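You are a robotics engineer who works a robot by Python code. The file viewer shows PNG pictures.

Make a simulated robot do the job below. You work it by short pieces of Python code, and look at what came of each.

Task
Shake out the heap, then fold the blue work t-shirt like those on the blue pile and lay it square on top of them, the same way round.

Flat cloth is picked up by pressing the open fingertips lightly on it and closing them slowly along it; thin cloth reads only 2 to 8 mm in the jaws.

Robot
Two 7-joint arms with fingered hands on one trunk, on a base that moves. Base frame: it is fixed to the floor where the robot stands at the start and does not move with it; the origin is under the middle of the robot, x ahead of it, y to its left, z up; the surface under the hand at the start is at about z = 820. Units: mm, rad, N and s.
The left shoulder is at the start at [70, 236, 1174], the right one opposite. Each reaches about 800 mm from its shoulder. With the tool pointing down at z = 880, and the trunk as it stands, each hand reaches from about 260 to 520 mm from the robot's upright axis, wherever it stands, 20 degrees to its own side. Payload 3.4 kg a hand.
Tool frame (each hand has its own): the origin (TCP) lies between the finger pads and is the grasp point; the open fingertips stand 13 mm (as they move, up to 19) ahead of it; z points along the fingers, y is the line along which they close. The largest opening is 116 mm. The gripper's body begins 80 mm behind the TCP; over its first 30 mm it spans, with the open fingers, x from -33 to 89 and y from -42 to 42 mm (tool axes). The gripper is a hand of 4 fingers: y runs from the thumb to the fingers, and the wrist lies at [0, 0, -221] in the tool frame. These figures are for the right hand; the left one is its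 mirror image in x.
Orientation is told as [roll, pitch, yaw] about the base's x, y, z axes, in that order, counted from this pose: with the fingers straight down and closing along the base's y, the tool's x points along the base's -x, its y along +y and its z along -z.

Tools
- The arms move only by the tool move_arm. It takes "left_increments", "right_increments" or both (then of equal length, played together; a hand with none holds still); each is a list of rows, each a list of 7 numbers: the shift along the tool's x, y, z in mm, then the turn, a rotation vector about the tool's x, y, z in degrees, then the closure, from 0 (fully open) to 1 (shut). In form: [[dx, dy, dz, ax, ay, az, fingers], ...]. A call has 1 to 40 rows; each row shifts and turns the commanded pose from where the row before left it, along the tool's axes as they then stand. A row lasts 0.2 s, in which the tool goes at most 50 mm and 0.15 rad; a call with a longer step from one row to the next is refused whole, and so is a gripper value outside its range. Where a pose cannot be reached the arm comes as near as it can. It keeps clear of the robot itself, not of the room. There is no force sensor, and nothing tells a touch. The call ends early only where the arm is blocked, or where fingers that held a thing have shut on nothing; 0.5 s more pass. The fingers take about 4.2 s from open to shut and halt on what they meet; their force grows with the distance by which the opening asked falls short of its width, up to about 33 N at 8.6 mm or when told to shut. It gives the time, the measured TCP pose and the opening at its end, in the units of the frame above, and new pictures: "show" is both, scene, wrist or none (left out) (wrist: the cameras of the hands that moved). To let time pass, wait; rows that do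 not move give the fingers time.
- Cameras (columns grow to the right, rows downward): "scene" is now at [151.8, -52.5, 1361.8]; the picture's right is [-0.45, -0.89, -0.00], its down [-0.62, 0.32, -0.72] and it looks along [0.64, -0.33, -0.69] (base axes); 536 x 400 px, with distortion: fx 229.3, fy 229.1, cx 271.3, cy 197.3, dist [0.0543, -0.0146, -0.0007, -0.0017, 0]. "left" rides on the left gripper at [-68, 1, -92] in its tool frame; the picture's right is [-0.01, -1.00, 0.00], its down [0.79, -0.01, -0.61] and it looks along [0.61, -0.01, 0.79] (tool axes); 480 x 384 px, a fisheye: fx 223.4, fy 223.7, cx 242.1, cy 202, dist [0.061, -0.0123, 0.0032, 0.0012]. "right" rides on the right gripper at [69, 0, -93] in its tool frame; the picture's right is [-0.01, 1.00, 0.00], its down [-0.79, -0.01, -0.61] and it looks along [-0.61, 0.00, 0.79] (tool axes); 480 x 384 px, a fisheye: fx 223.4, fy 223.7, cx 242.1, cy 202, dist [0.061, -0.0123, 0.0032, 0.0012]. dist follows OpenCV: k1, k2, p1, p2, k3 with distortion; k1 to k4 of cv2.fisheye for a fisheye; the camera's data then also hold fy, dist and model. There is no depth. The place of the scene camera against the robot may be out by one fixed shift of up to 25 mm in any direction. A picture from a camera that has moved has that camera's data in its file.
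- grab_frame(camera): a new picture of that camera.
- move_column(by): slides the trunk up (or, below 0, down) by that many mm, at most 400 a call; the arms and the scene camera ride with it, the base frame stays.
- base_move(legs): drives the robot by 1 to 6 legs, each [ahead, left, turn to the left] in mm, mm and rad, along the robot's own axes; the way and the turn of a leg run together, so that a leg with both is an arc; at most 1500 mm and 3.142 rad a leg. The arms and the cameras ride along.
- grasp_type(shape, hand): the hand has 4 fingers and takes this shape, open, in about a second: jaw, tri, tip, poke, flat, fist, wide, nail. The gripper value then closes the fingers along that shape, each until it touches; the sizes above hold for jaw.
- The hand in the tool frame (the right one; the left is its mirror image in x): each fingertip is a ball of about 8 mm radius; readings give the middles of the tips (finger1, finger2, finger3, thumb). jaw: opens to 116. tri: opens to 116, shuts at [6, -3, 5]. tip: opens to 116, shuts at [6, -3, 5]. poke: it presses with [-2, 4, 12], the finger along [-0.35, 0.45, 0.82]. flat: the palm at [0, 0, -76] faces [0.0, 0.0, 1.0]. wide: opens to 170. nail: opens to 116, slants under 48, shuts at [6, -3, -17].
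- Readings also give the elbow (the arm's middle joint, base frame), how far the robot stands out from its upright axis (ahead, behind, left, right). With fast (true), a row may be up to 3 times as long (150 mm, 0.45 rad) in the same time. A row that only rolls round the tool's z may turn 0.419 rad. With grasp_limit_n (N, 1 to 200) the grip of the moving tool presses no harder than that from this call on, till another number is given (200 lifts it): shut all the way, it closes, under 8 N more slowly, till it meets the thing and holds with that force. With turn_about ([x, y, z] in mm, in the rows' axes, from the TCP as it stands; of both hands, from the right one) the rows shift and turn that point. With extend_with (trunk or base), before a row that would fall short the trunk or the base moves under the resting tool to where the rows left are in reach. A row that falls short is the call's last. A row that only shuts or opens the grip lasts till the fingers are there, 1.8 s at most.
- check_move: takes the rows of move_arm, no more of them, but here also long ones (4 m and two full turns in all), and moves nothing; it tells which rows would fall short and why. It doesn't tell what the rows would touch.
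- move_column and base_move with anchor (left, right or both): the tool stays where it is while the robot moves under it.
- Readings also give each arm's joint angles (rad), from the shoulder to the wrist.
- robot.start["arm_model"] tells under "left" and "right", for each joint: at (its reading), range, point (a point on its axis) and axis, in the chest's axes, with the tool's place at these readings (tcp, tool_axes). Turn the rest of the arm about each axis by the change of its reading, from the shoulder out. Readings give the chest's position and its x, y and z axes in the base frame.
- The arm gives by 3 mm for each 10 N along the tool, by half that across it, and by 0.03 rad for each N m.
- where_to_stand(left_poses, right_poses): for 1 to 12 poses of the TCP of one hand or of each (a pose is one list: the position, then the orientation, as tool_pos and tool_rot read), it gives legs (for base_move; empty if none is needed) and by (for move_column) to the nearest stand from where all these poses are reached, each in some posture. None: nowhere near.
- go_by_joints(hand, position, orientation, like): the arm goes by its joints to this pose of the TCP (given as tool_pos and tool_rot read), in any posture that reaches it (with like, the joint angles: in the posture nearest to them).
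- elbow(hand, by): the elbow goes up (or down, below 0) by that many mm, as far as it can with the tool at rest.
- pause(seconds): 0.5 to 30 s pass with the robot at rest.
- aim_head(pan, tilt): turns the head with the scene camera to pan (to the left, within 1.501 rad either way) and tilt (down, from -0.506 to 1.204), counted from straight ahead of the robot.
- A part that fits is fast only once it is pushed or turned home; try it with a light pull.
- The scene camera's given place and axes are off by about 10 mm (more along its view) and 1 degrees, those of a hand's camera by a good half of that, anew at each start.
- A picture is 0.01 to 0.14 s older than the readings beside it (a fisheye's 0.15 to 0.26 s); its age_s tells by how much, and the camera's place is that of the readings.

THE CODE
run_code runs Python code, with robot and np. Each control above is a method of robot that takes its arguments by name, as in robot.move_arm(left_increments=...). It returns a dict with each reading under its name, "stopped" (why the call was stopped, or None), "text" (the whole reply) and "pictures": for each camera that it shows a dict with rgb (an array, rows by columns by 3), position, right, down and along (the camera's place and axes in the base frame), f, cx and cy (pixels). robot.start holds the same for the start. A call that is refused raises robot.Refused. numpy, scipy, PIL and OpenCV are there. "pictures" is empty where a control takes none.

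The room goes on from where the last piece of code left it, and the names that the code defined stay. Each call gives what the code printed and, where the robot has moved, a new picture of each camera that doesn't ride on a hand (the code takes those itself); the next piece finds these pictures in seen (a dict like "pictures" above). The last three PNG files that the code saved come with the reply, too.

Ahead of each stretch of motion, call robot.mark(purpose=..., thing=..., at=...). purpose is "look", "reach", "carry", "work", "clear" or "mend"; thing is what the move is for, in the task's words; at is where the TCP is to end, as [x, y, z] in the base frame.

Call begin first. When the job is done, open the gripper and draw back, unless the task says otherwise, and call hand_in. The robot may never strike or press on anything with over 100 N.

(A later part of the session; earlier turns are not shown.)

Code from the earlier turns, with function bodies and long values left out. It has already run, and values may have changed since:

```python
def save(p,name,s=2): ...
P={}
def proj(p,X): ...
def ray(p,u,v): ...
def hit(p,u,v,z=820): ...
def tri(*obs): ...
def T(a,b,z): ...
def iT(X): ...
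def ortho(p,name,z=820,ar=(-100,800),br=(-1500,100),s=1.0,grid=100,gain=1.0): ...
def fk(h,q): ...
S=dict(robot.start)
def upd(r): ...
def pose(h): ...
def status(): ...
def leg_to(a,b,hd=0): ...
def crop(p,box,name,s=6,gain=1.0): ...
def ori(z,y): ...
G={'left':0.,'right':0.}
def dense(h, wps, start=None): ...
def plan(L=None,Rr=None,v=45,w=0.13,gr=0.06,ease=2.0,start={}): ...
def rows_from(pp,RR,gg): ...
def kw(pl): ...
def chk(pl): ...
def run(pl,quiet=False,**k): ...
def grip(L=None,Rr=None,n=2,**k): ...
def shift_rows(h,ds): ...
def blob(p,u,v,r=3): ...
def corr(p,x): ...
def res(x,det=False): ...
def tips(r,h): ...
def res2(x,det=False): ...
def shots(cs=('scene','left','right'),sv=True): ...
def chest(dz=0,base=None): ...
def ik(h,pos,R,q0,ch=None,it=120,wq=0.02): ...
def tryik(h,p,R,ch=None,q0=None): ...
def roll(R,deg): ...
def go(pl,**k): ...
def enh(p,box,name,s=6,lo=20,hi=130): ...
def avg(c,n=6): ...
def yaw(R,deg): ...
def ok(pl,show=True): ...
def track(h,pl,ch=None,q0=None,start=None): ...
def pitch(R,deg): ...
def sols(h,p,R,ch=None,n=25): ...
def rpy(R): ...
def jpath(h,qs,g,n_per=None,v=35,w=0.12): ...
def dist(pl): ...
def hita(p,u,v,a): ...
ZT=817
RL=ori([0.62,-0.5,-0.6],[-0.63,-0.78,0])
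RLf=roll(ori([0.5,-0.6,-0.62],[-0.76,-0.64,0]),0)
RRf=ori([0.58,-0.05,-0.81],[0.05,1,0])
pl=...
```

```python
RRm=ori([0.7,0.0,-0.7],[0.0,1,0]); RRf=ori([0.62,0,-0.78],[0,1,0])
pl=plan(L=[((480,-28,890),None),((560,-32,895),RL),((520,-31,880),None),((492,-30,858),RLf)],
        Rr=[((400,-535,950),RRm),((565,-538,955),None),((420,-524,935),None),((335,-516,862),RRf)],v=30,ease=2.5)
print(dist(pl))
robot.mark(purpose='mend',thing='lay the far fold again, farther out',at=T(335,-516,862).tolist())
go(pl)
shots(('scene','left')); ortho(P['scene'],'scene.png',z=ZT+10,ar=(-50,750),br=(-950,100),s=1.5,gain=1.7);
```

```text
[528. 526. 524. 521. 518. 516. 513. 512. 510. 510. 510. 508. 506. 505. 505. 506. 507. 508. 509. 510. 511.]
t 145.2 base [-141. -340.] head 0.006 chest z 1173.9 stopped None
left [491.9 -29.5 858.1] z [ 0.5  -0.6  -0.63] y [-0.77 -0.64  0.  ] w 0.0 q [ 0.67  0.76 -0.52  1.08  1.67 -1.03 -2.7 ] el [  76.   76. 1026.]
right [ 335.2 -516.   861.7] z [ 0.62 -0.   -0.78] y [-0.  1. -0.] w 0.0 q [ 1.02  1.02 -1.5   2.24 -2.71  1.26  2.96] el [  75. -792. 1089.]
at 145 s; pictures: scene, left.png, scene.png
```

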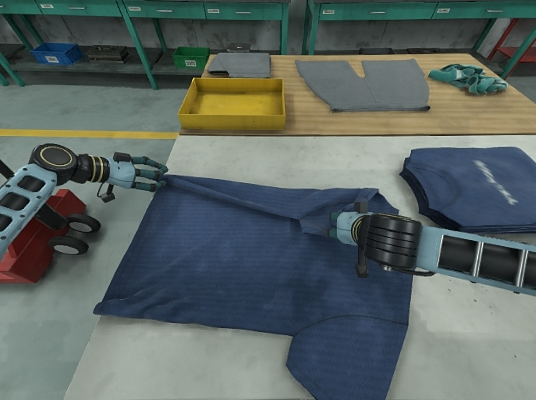

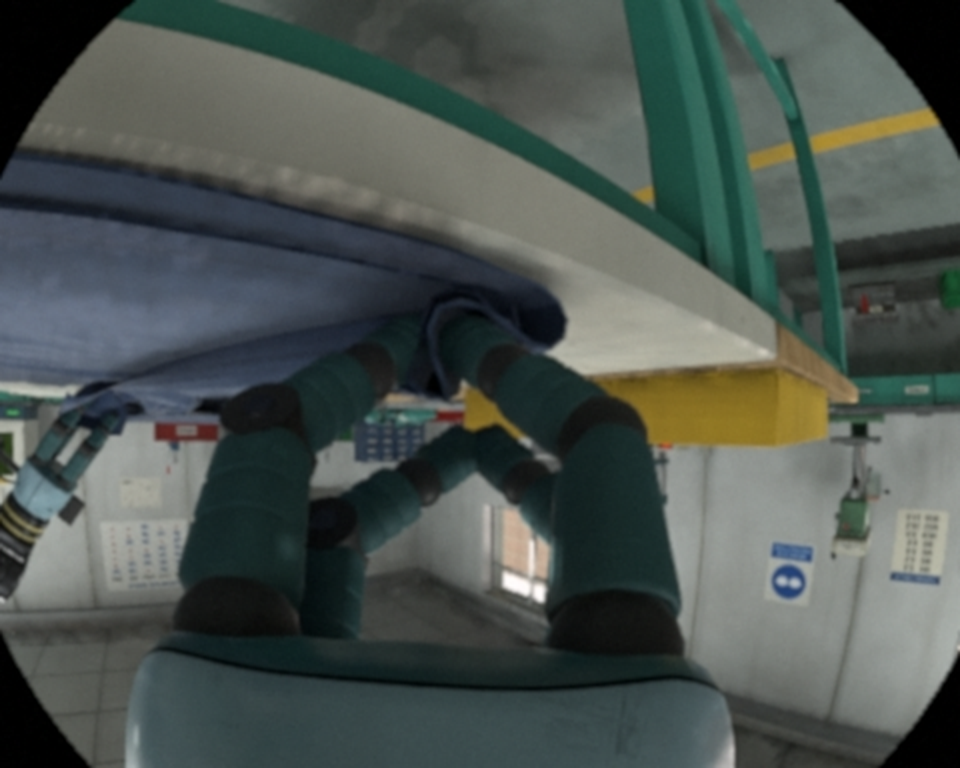

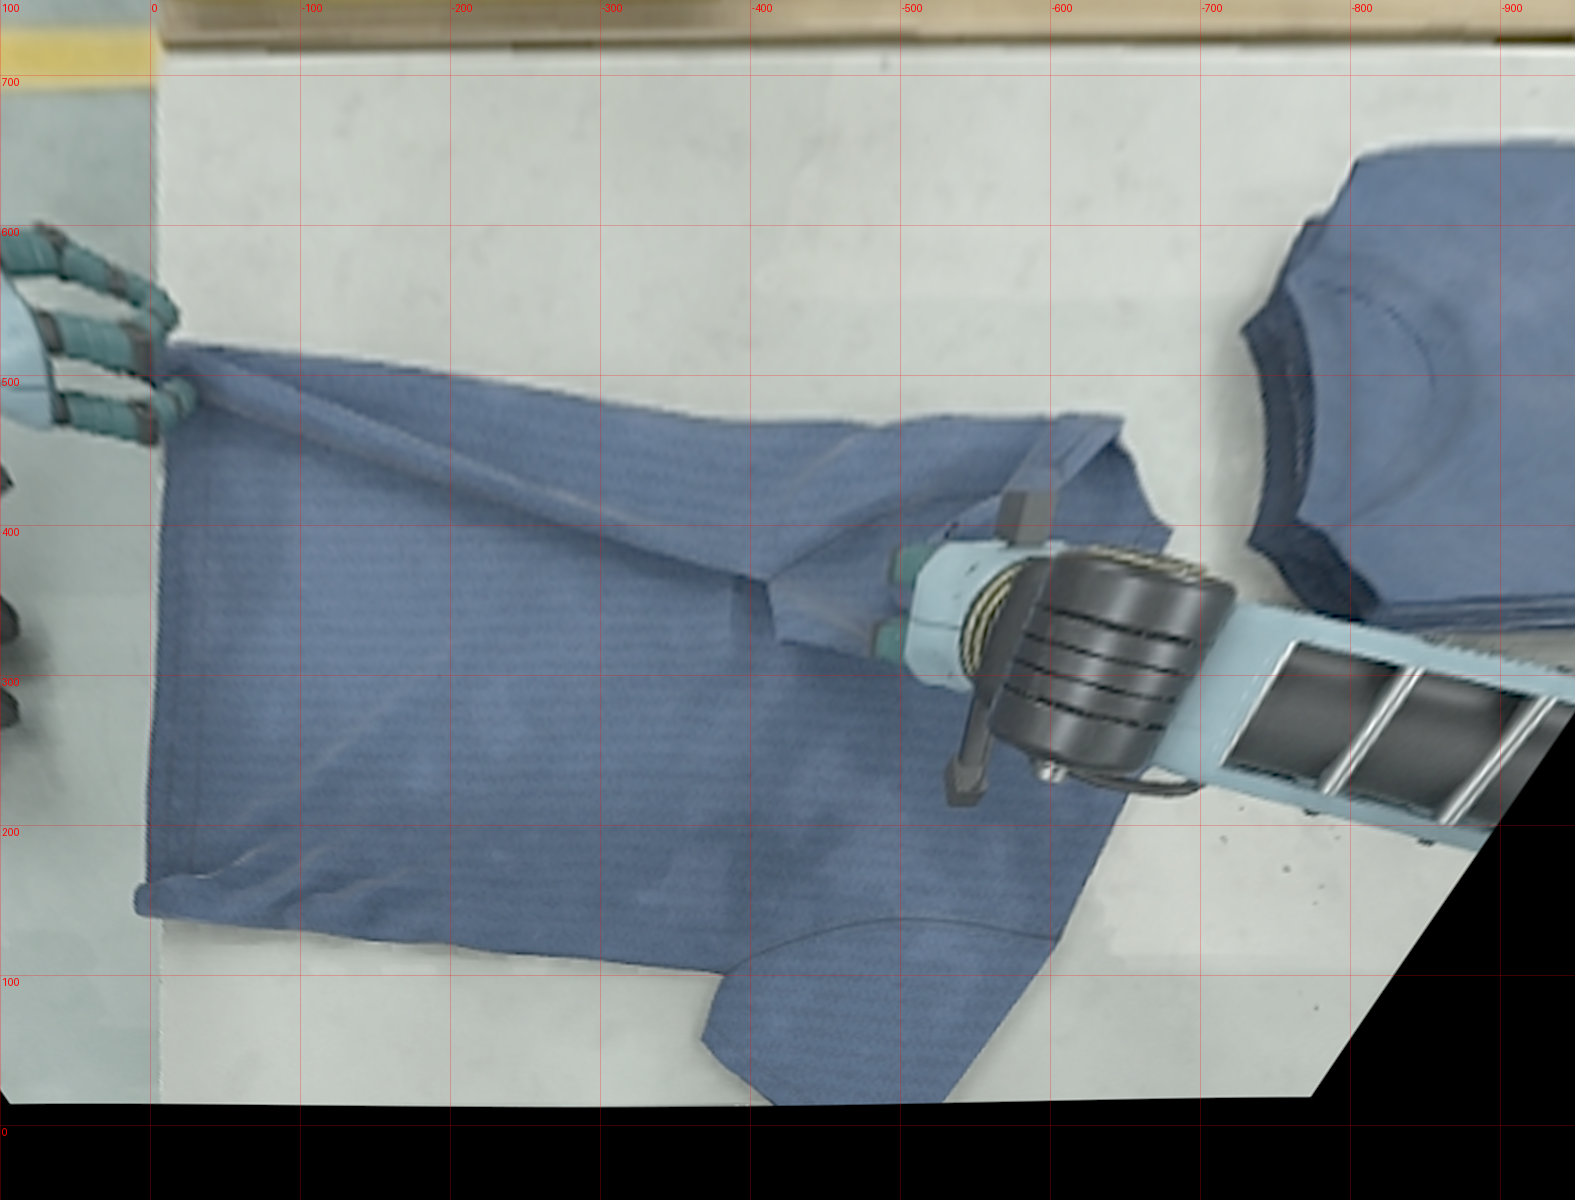

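```python
robot.mark(purpose='clear',thing='let go of the folded far side',at=T(330,-515,960).tolist())
go(plan(L=[((470,-29,857),None,1.0)],Rr=[((330,-516,860),None,1.0)],v=15,ease=0),quiet=True)
grip(L=0.72,Rr=0.68,n=1,quiet=True)
pl=plan(L=[((440,0,885),None,0.65),((385,0,950),ori([0.35,-0.4,-0.85],[-0.9,-0.4,0]),0.55)],Rr=[((312,-520,895),None,0.6),((320,-560,965),ori([0.4,0,-0.9],[-0.6,0.8,0]),0.55)],v=25,w=0.14)
go(pl)
shots(('scene',)); ortho(P['scene'],'scene.png',z=ZT+10,ar=(-50,750),br=(-950,100),s=1.5,gain=1.7);
```

```text
t 150.1 base [-141. -340.] head 0.006 chest z 1173.8 stopped None
left [384.2   0.1 950.6] z [ 0.35 -0.4  -0.85] y [-0.87 -0.48 -0.14] w 51.8 q [ 0.59  1.21 -0.5   1.71  1.59 -1.25 -2.41] el [   8.  150. 1098.]
right [ 320.1 -560.7  965.2] z [ 0.41  0.   -0.91] y [-0.52  0.83 -0.23] w 51.5 q [ 1.31  1.18 -1.32  2.27 -2.01  1.44  2.06] el [  59. -815. 1147.]
at 150 s; pictures: scene, scene.png
```

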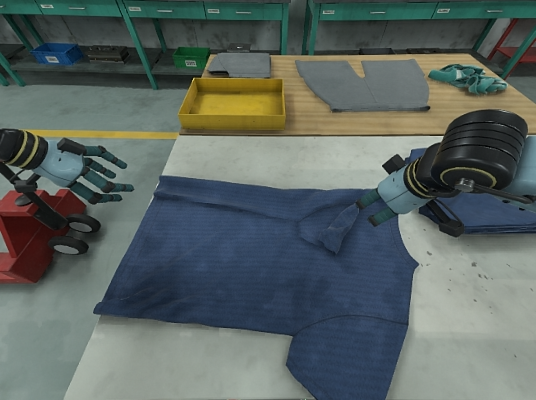

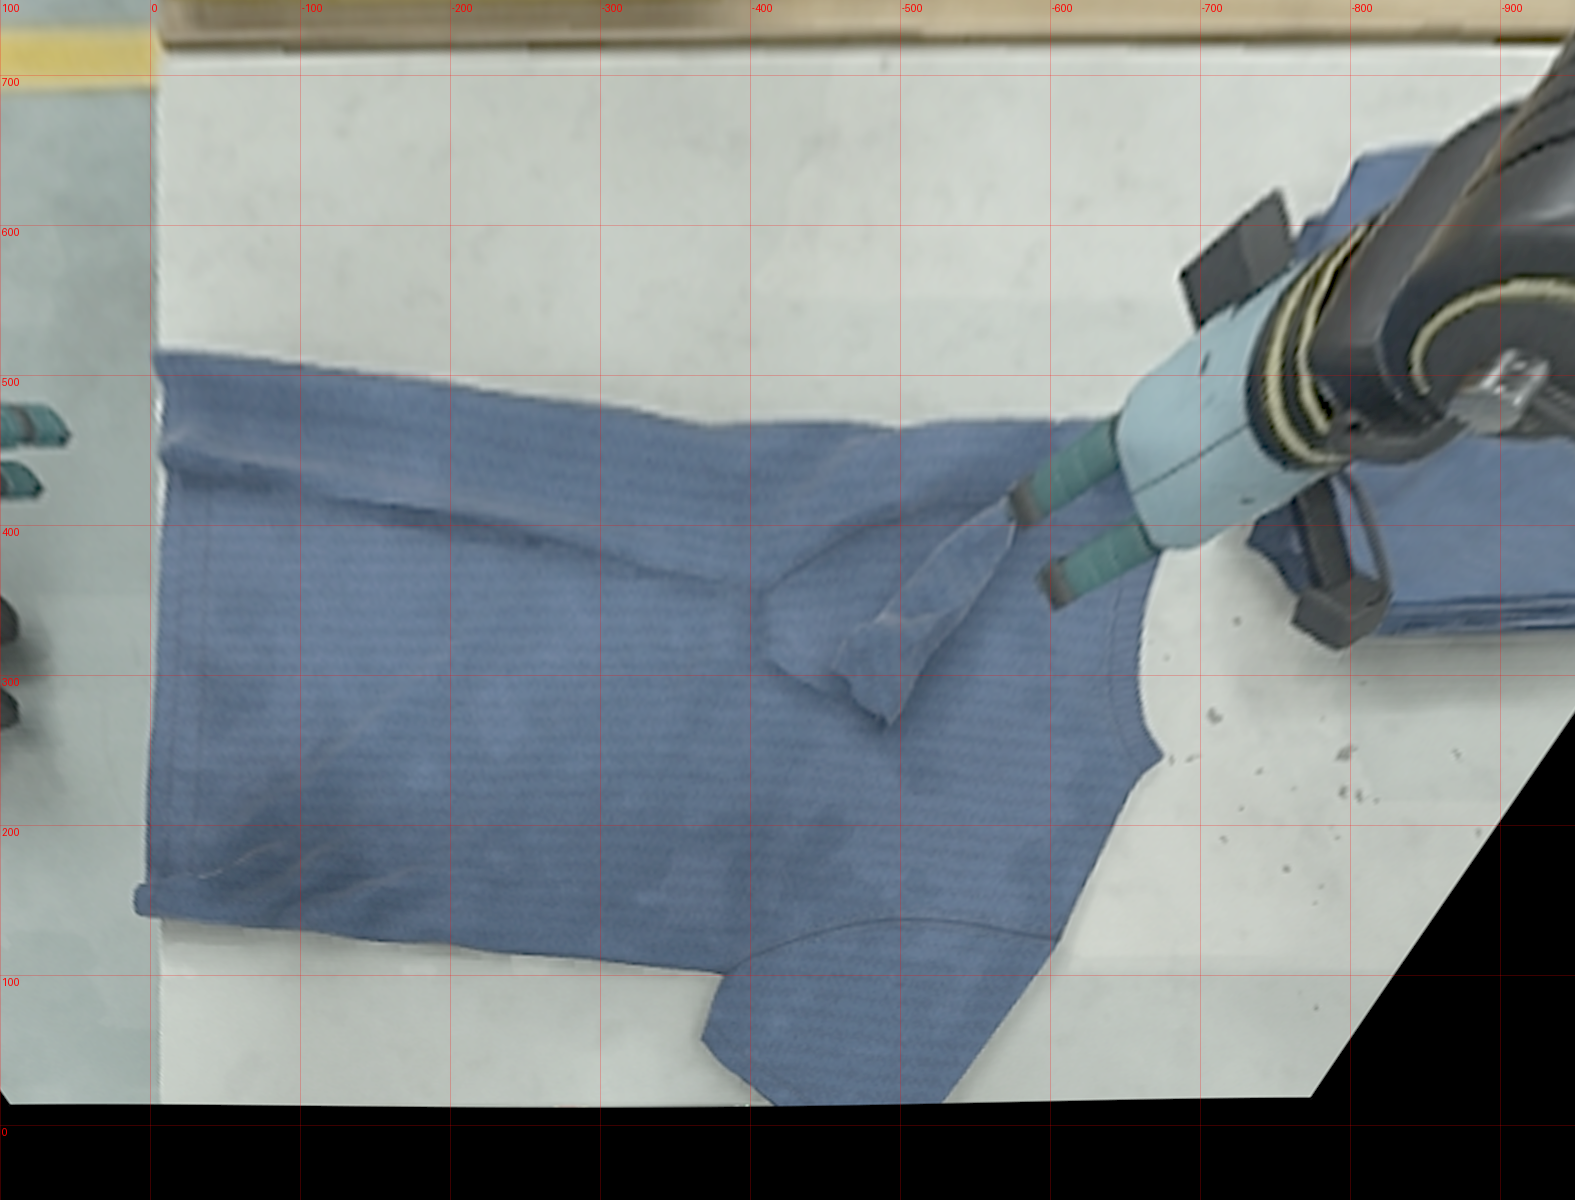

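```python
robot.mark(purpose='reach',thing='near hem corner and near sleeve of the t-shirt',at=T(45,-545,835).tolist())
upd(robot.base_move(legs=[leg_to(-255,-340)]))
shots(('scene',),False); P17=dict(P); ortho(P['scene'],'a.png',z=ZT+5,ar=(-100,600),br=(-800,100),s=1.7,gain=1.7,grid=50);
RLg=ori([0,0,-1],[-1,0.07,0]); RRg=ori([0,0,-1],[-0.57,-0.82,0])
pl=plan(L=[((200,-20,945),ori([0.15,-0.2,-1],[-1,-0.2,0]),0.45),((140,-38,915),RLg,0.4)],Rr=[((120,-560,965),ori([0.15,0,-1],[-1,0,0]),0.45),((50,-550,915),RRg,0.4)],v=35,w=0.145)
track('left',pl); track('right',pl); ok(pl); status()
```

```text
left end q [ 1.06  1.3  -1.14  2.12  1.43 -1.59 -2.42] max err 0 0.0 el [ -94.  157. 1135.]
right end q [ 1.4   1.27 -1.56  2.49 -1.72  1.52  0.26] max err 0 0.0 el [ -80. -825. 1157.]
16 OK
t 152.0 base [-254. -340.] head 0.0 chest z 1173.7 stopped None
left [270.4  -1.8 950.1] z [ 0.35 -0.4  -0.85] y [-0.87 -0.47 -0.14] w 51.8 q [ 0.6   1.21 -0.5   1.71  1.59 -1.25 -2.41] el [-105.  150. 1098.]
right [ 203.5 -562.   964.6] z [ 0.41 -0.   -0.91] y [-0.51  0.83 -0.23] w 51.5 q [ 1.31  1.18 -1.32  2.27 -2.01  1.44  2.06] el [ -58. -815. 1147.]
at 152 s; pictures: scene, a.png
```

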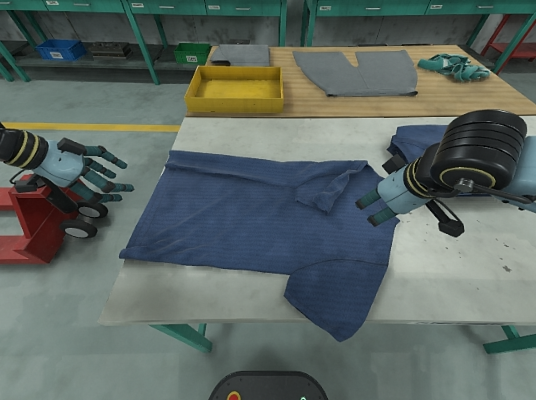

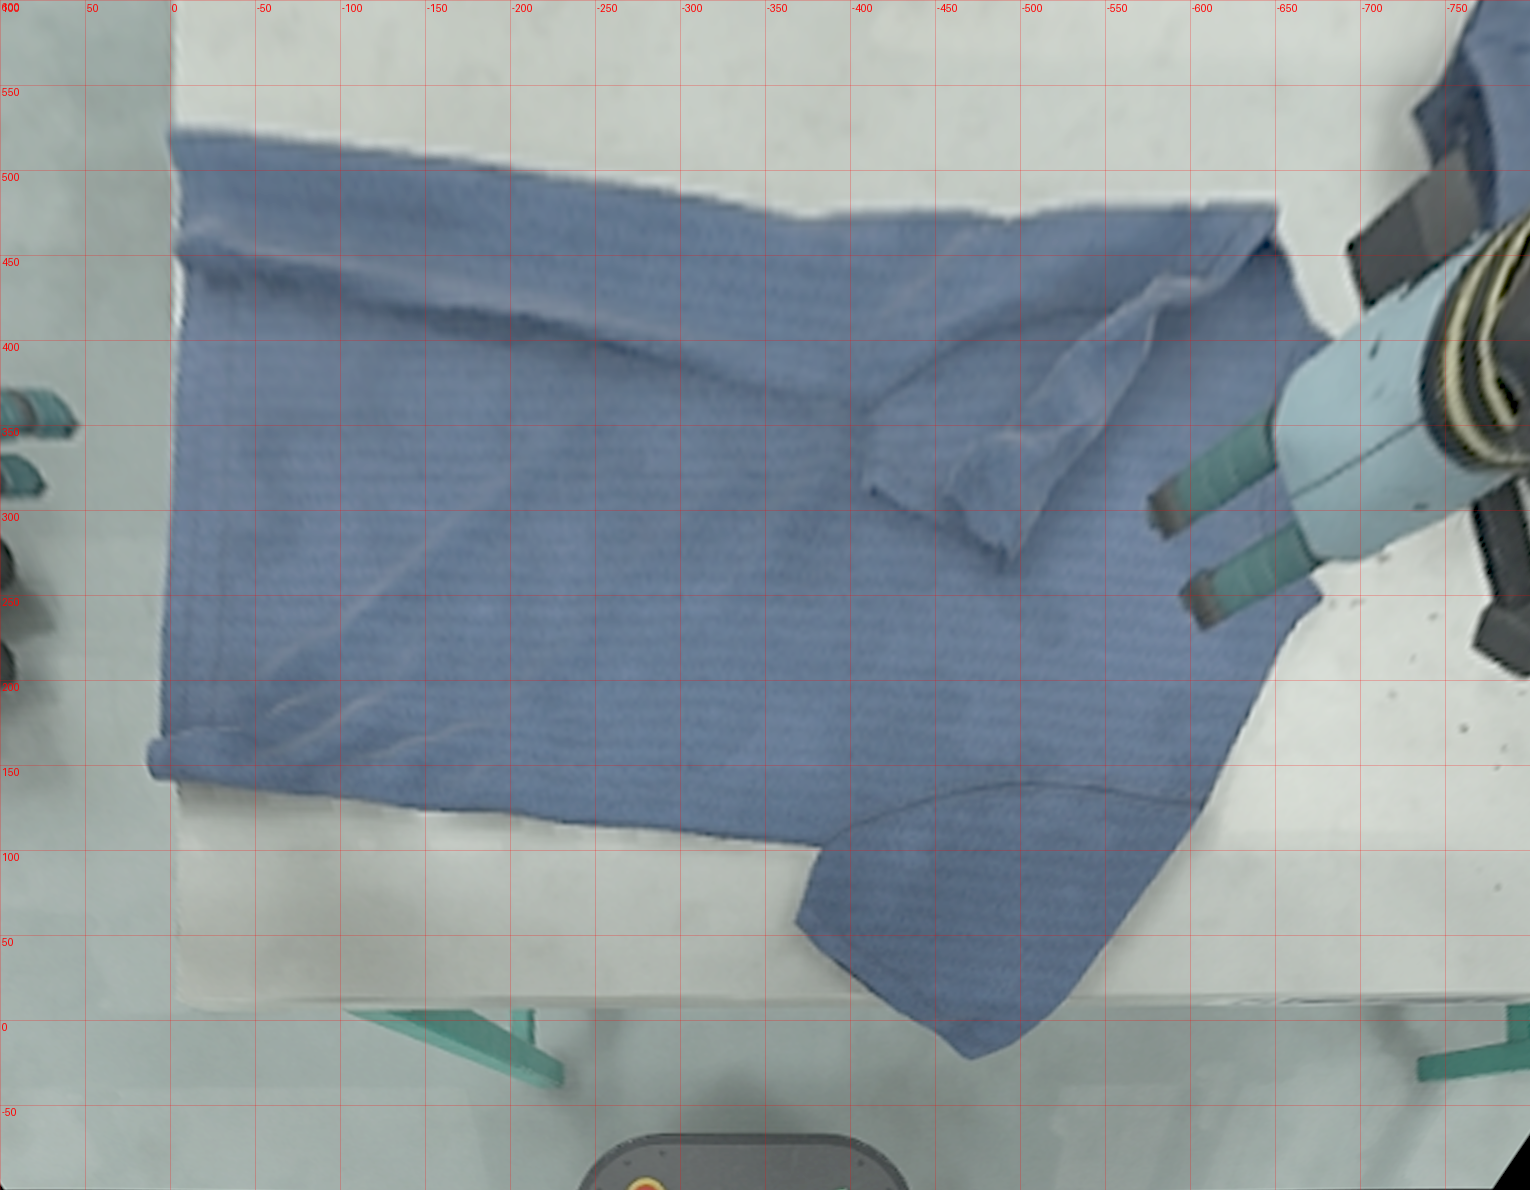

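```python
RRg=ori([0,0,-1],[-0.25,-0.97,0])
pl=plan(L=[((200,-20,940),ori([0.15,-0.2,-1],[-1,-0.2,0]),0.45),((142,-38,880),RLg,0.4)],Rr=[((120,-560,955),ori([0.15,0,-1],[-1,-0.1,0]),0.4),((44,-540,880),RRg,0.33)],v=35,w=0.145)
go(pl); print(S['left_fingertips'],S['right_fingertips'])
shots(('left','right'))
for h in('left','right'): ortho(P[h],h+'.png',z=ZT+3,ar=(-30,260) ,br=(-180,110) if h=='left' else (-680,-390),s=3,gain=1.7,grid=20)
save(P['left'],'a.png')
```

```text
t 156.7 base [-254. -340.] head 0.0 chest z 1173.6 stopped None
left [141.4 -37.8 880.5] z [ 0.  0. -1.] y [-1.    0.07 -0.  ] w 67.7 q [ 0.61  1.2  -0.74  2.09  1.26 -1.64 -2.47] el [-103.  146. 1091.]
right [  43.2 -540.2  880.3] z [ 0.  0. -1.] y [-0.25 -0.97 -0.  ] w 76.0 q [ 1.21  1.23 -1.51  2.49 -1.87  1.49 -0.04] el [ -75. -822. 1133.]
[[-19.0, 42.2, 4.5], [19.3, 42.2, 6.6], [19.1, -42.2, 4.4], [-18.5, -42.0, 3.8]] [[19.6, 45.5, 3.8], [-18.7, 46.0, 5.5], [-18.9, -46.7, 4.5], [18.8, -46.8, 5.4]]
at 157 s; pictures: scene, left.png, right.png, a.png
```

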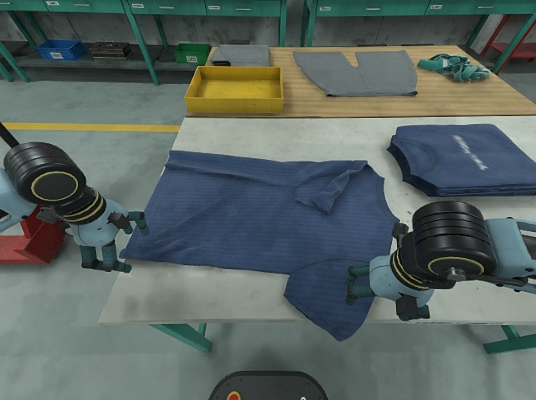

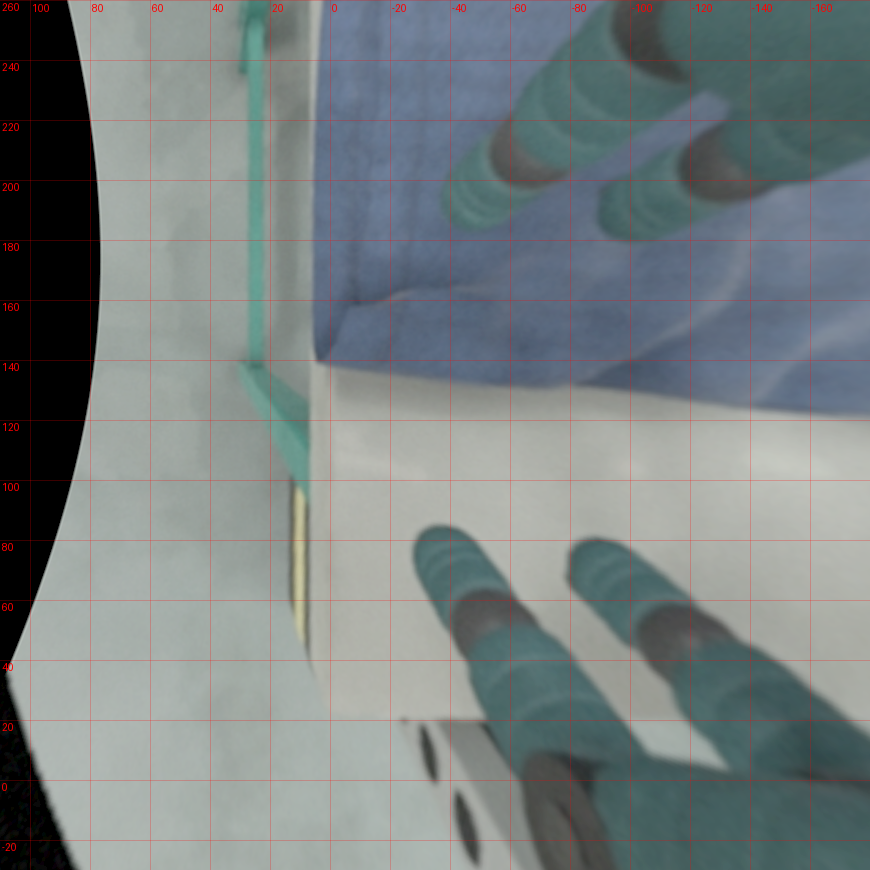

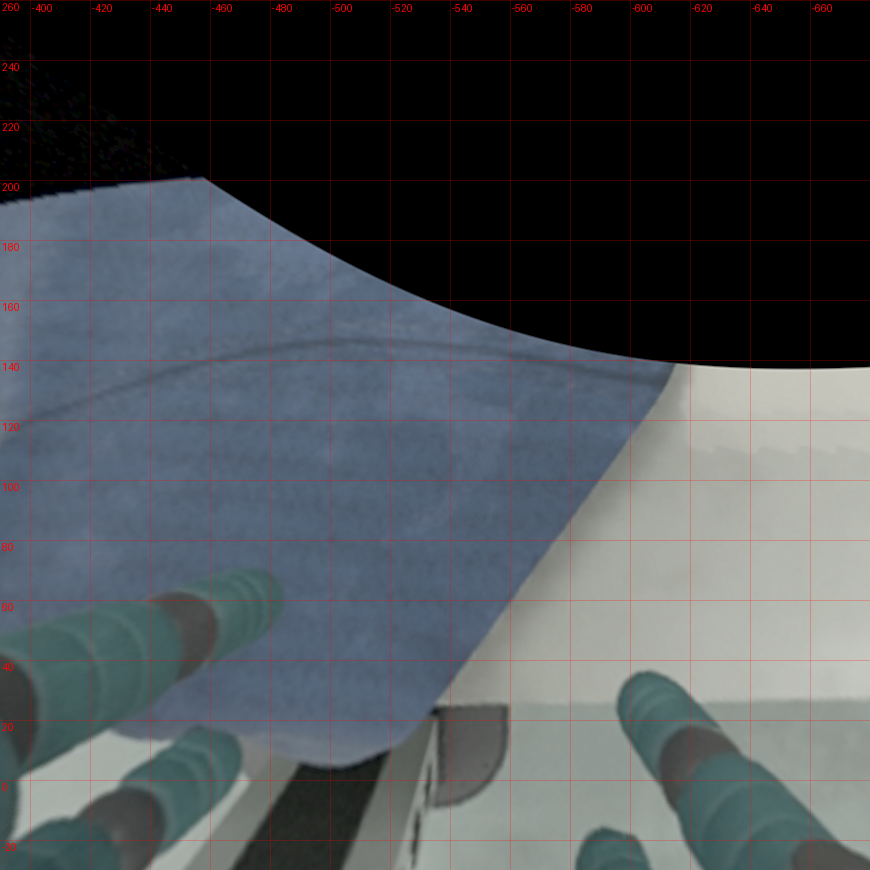

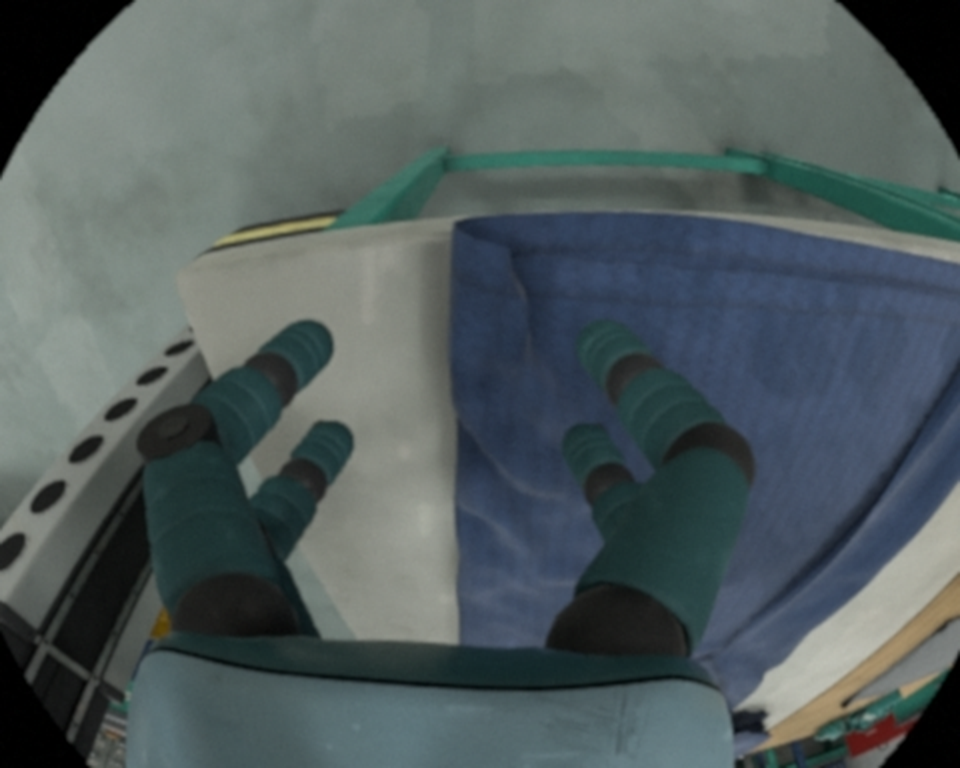

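```python
RRg=ori([0,0,-1],[-0.12,-0.99,0])
go(plan(L=[((143,-34,850),RLg,0.48),((143,-33,833),RLg,0.48)],Rr=[((50,-541,850),RRg,0.36),((50,-541,833),RRg,0.36)],v=15,ease=1.5))
print(S['left_fingertips'],S['right_fingertips'])
shots(('left','right'))
```

```text
t 158.4 base [-254. -340.] head 0.0 chest z 1173.8 stopped None
left [143.5 -33.  834. ] z [ 0. -0. -1.] y [-1.    0.07 -0.  ] w 59.4 q [ 0.54  1.18 -0.79  2.02  1.18 -1.53 -2.51] el [-107.  143. 1079.]
right [  50.1 -540.9  834.1] z [-0.  0. -1.] y [-0.12 -0.99 -0.  ] w 74.2 q [ 1.12  1.18 -1.58  2.39 -2.    1.41 -0.2 ] el [ -70. -815. 1117.]
[[-19.1, 38.6, 4.3], [19.4, 38.2, 4.3], [19.0, -38.3, 4.3], [-19.0, -38.2, 4.2]] [[19.1, 45.0, 3.9], [-18.3, 44.7, 5.0], [-18.9, -46.7, 4.5], [18.8, -46.8, 5.4]]
at 158 s; pictures: scene, left.png, right.png
```

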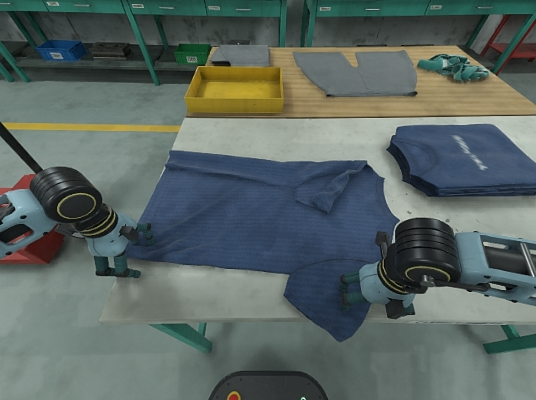

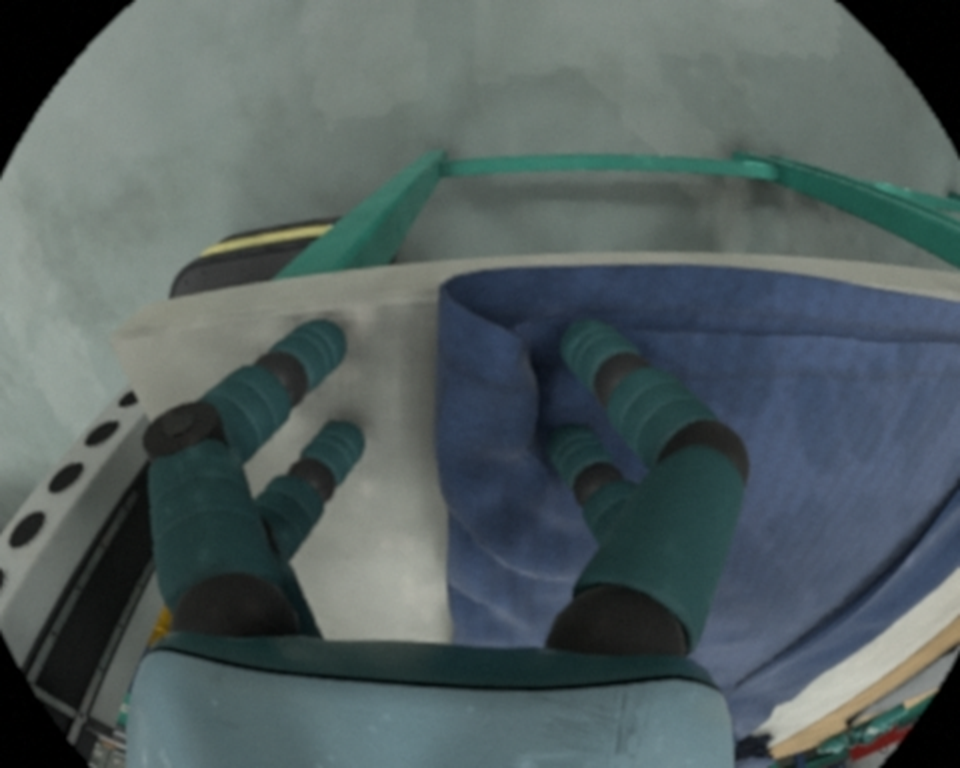

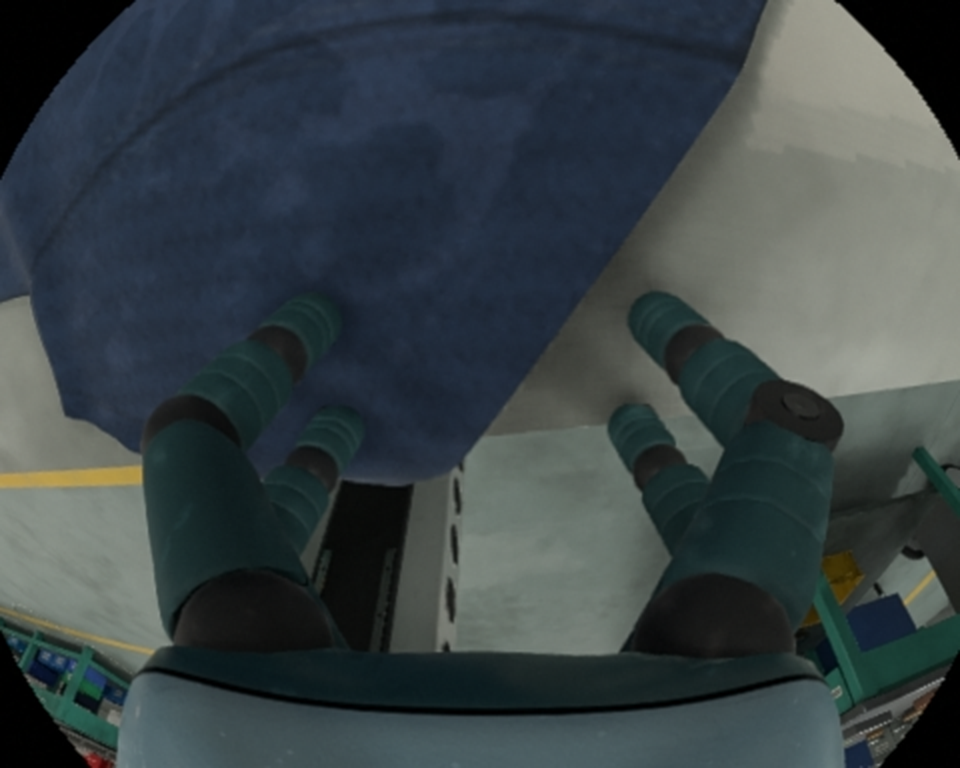

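```python
run({h:[[0,0,2,0,0,0,G[h]]]*2 for h in G})
print(S['left_fingertips'],S['right_fingertips'])
```

```text
t 159.3 base [-254. -340.] head 0.0 chest z 1174.0 stopped None
left [143.4 -33.1 833.6] z [ 0.02 -0.   -1.  ] y [-1.    0.07 -0.02] w 60.5 q [ 0.54  1.18 -0.79  2.02  1.17 -1.52 -2.51] el [-107.  143. 1079.]
right [  49.7 -541.   833.4] z [-0.    0.01 -1.  ] y [-0.13 -0.99 -0.01] w 74.2 q [ 1.12  1.18 -1.58  2.39 -2.    1.39 -0.21] el [ -70. -817. 1117.]
[[-19.1, 38.6, 4.3], [19.4, 38.2, 4.3], [19.9, -37.8, 5.4], [-18.2, -38.4, 4.9]] [[19.1, 45.0, 3.9], [-18.3, 44.7, 5.0], [-18.4, -45.7, 4.2], [19.8, -45.8, 4.5]]
at 159 s; pictures: scene
```

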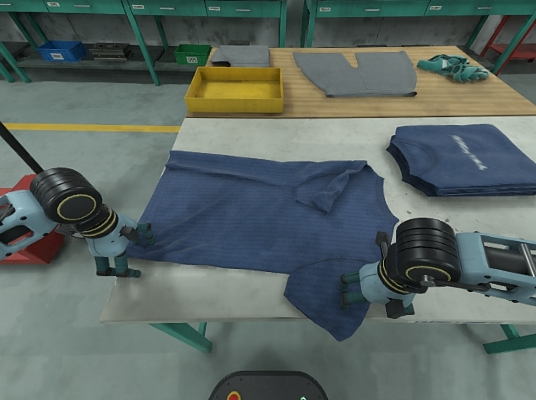

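```python
ZT=820
def closerows(h,n,dz=0,g1=1.0):
    return [[0,0,dz if i==0 else 0,0,0,0,float(g)] for i,g in enumerate(np.linspace(G[h],g1,n+1)[1:])]
run({h:[[0,0,-1.5,0,0,0,G[h]],[0,0,0,0,0,0,1.0],[0,0,0,0,0,0,1.0]] for h in G})
print(S['left_fingertips'],S['right_fingertips'])
shots(('left','right'))
```

```text
t 164.2 base [-254. -340.] head 0.0 chest z 1173.7 stopped None
left [143.9 -33.  833. ] z [ 0.01 -0.   -1.  ] y [-1.    0.07 -0.01] w 21.2 q [ 0.54  1.18 -0.79  2.02  1.17 -1.52 -2.51] el [-107.  143. 1078.]
right [  50.  -540.6  833.1] z [-0.    0.01 -1.  ] y [-0.12 -0.99 -0.01] w 20.2 q [ 1.12  1.18 -1.58  2.39 -2.    1.4  -0.2 ] el [ -70. -815. 1116.]
[[-19.5, -9.2, 0.4], [18.6, -7.8, -0.8], [18.8, -24.4, 3.1], [-18.3, -24.2, 3.3]] [[18.4, -2.3, -2.0], [-18.7, -8.2, 0.6], [-18.9, -22.1, 2.9], [18.8, -17.9, 1.3]]
at 165 s; pictures: scene, left.png, right.png
```

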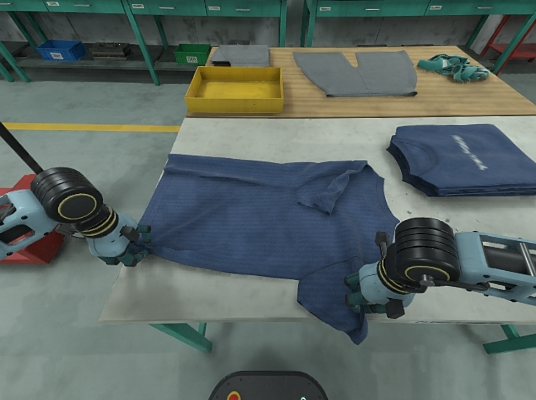

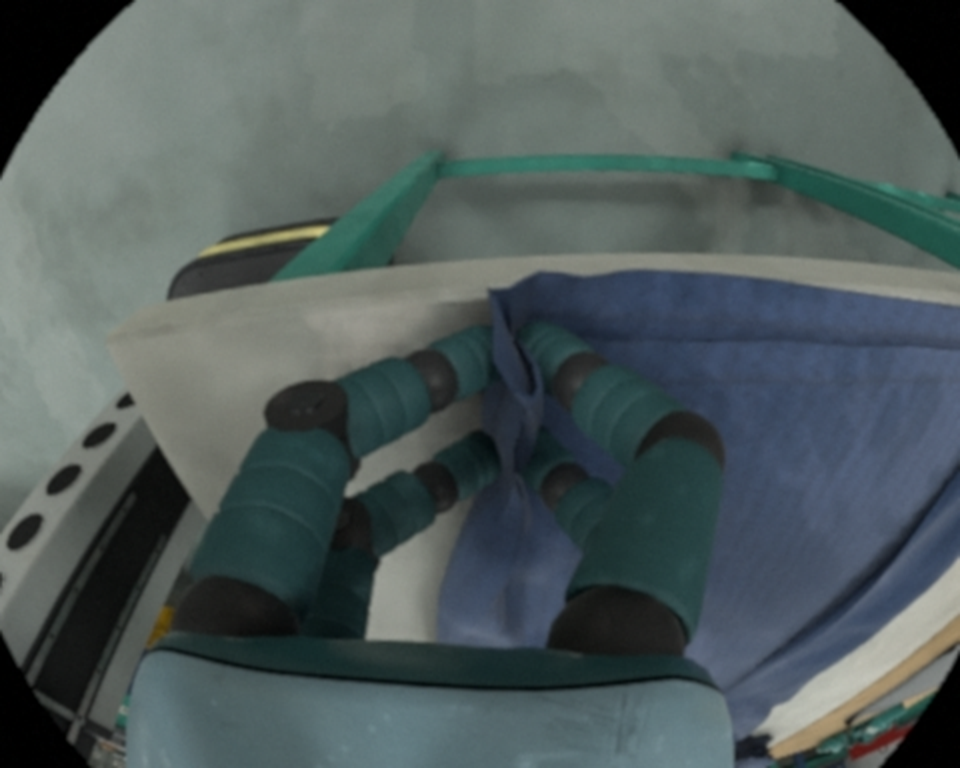

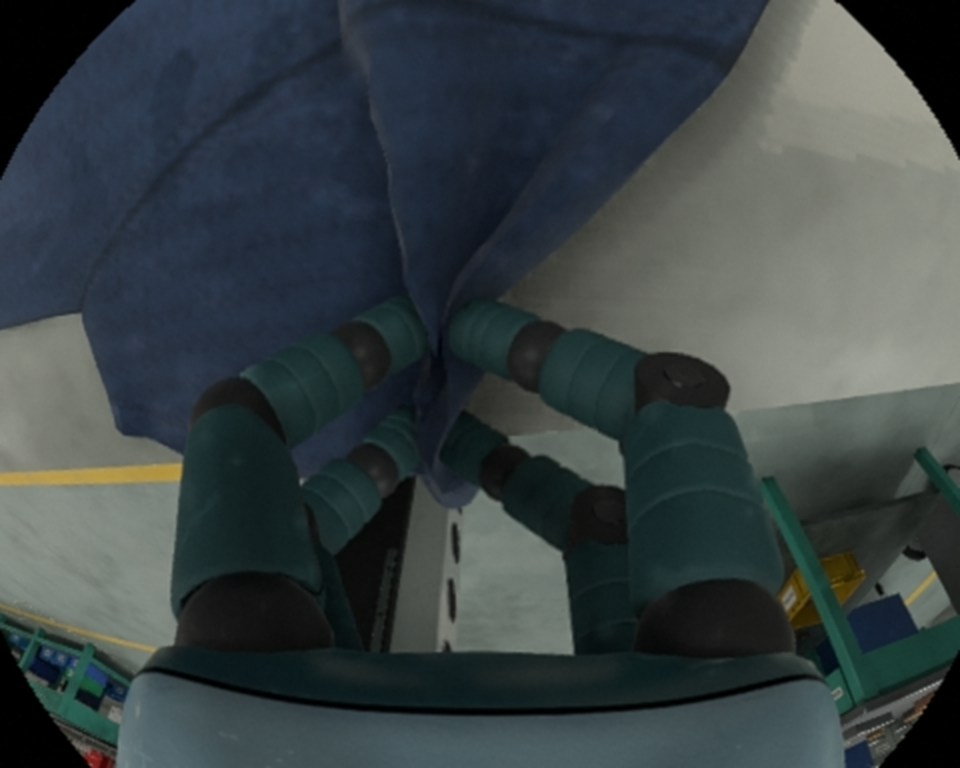

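```python
shots(('scene',),False); ortho(P['scene'],'a.png',z=ZT+5,ar=(-100,600),br=(-800,100),s=1.7,gain=1.7,grid=50);
RLe=ori([-0.3,0,-0.95],[-1,0.07,0])
pl=plan(L=[((152,-33,856),RLg),((200,-32,878),RLg),((243,-30,872),RLe),((264,-29,852),RLe)],
        Rr=[((62,-530,868),yaw(RRg,-12)),((160,-500,930),yaw(RRg,-70)),((260,-490,912),yaw(RRg,-120)),((318,-488,856),yaw(RRg,-140))],v=22,w=0.13,ease=2)
print(dist(pl)); track('left',pl); track('right',pl)
robot.mark(purpose='work',thing='fold the near side of the t-shirt in',at=T(318,-488,856).tolist())
go(pl); print(S['left_fingertips'],S['right_fingertips'])
shots(('scene','right')); ortho(P['scene'],'scene.png',z=ZT+8,ar=(-100,600),br=(-800,100),s=1.7,gain=1.7,grid=50);
```

```text
[514. 509. 503. 498. 493. 489. 484. 481. 477. 474. 472. 469. 467. 465. 464. 463. 462. 462. 461. 461. 462. 462.]
left end q [ 1.37  0.65 -1.59  0.98  1.61 -1.66 -2.88] max err 0 0.0 el [  41.   43. 1126.]
right end q [ 1.45  0.41 -1.69  1.1  -1.59  1.37  1.69] max err 0 0.0 el [  71. -656. 1139.]
t 173.7 base [-254. -340.] head 0.0 chest z 1174.4 stopped None
left [264.3 -29.  847.6] z [-0.31 -0.   -0.95] y [-0.95  0.07  0.31] w 20.5 q [ 1.13  0.63 -1.13  1.    1.28 -1.82 -2.89] el [  32.   38. 1085.]
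right [ 318.3 -487.8  853.8] z [-0.   -0.01 -1.  ] y [-0.55  0.83 -0.01] w 19.4 q [ 1.27  0.42 -1.38  1.13 -1.85  1.52  1.68] el [  64. -658. 1103.]
[[-19.5, -9.2, 0.4], [19.1, -7.9, 0.2], [18.8, -24.4, 3.1], [-18.3, -24.2, 3.3]] [[18.4, -2.3, -2.0], [-19.5, -7.4, -0.7], [-19.5, -21.8, 4.6], [18.5, -17.2, 1.3]]
at 175 s; pictures: scene, a.png, right.png, scene.png
```

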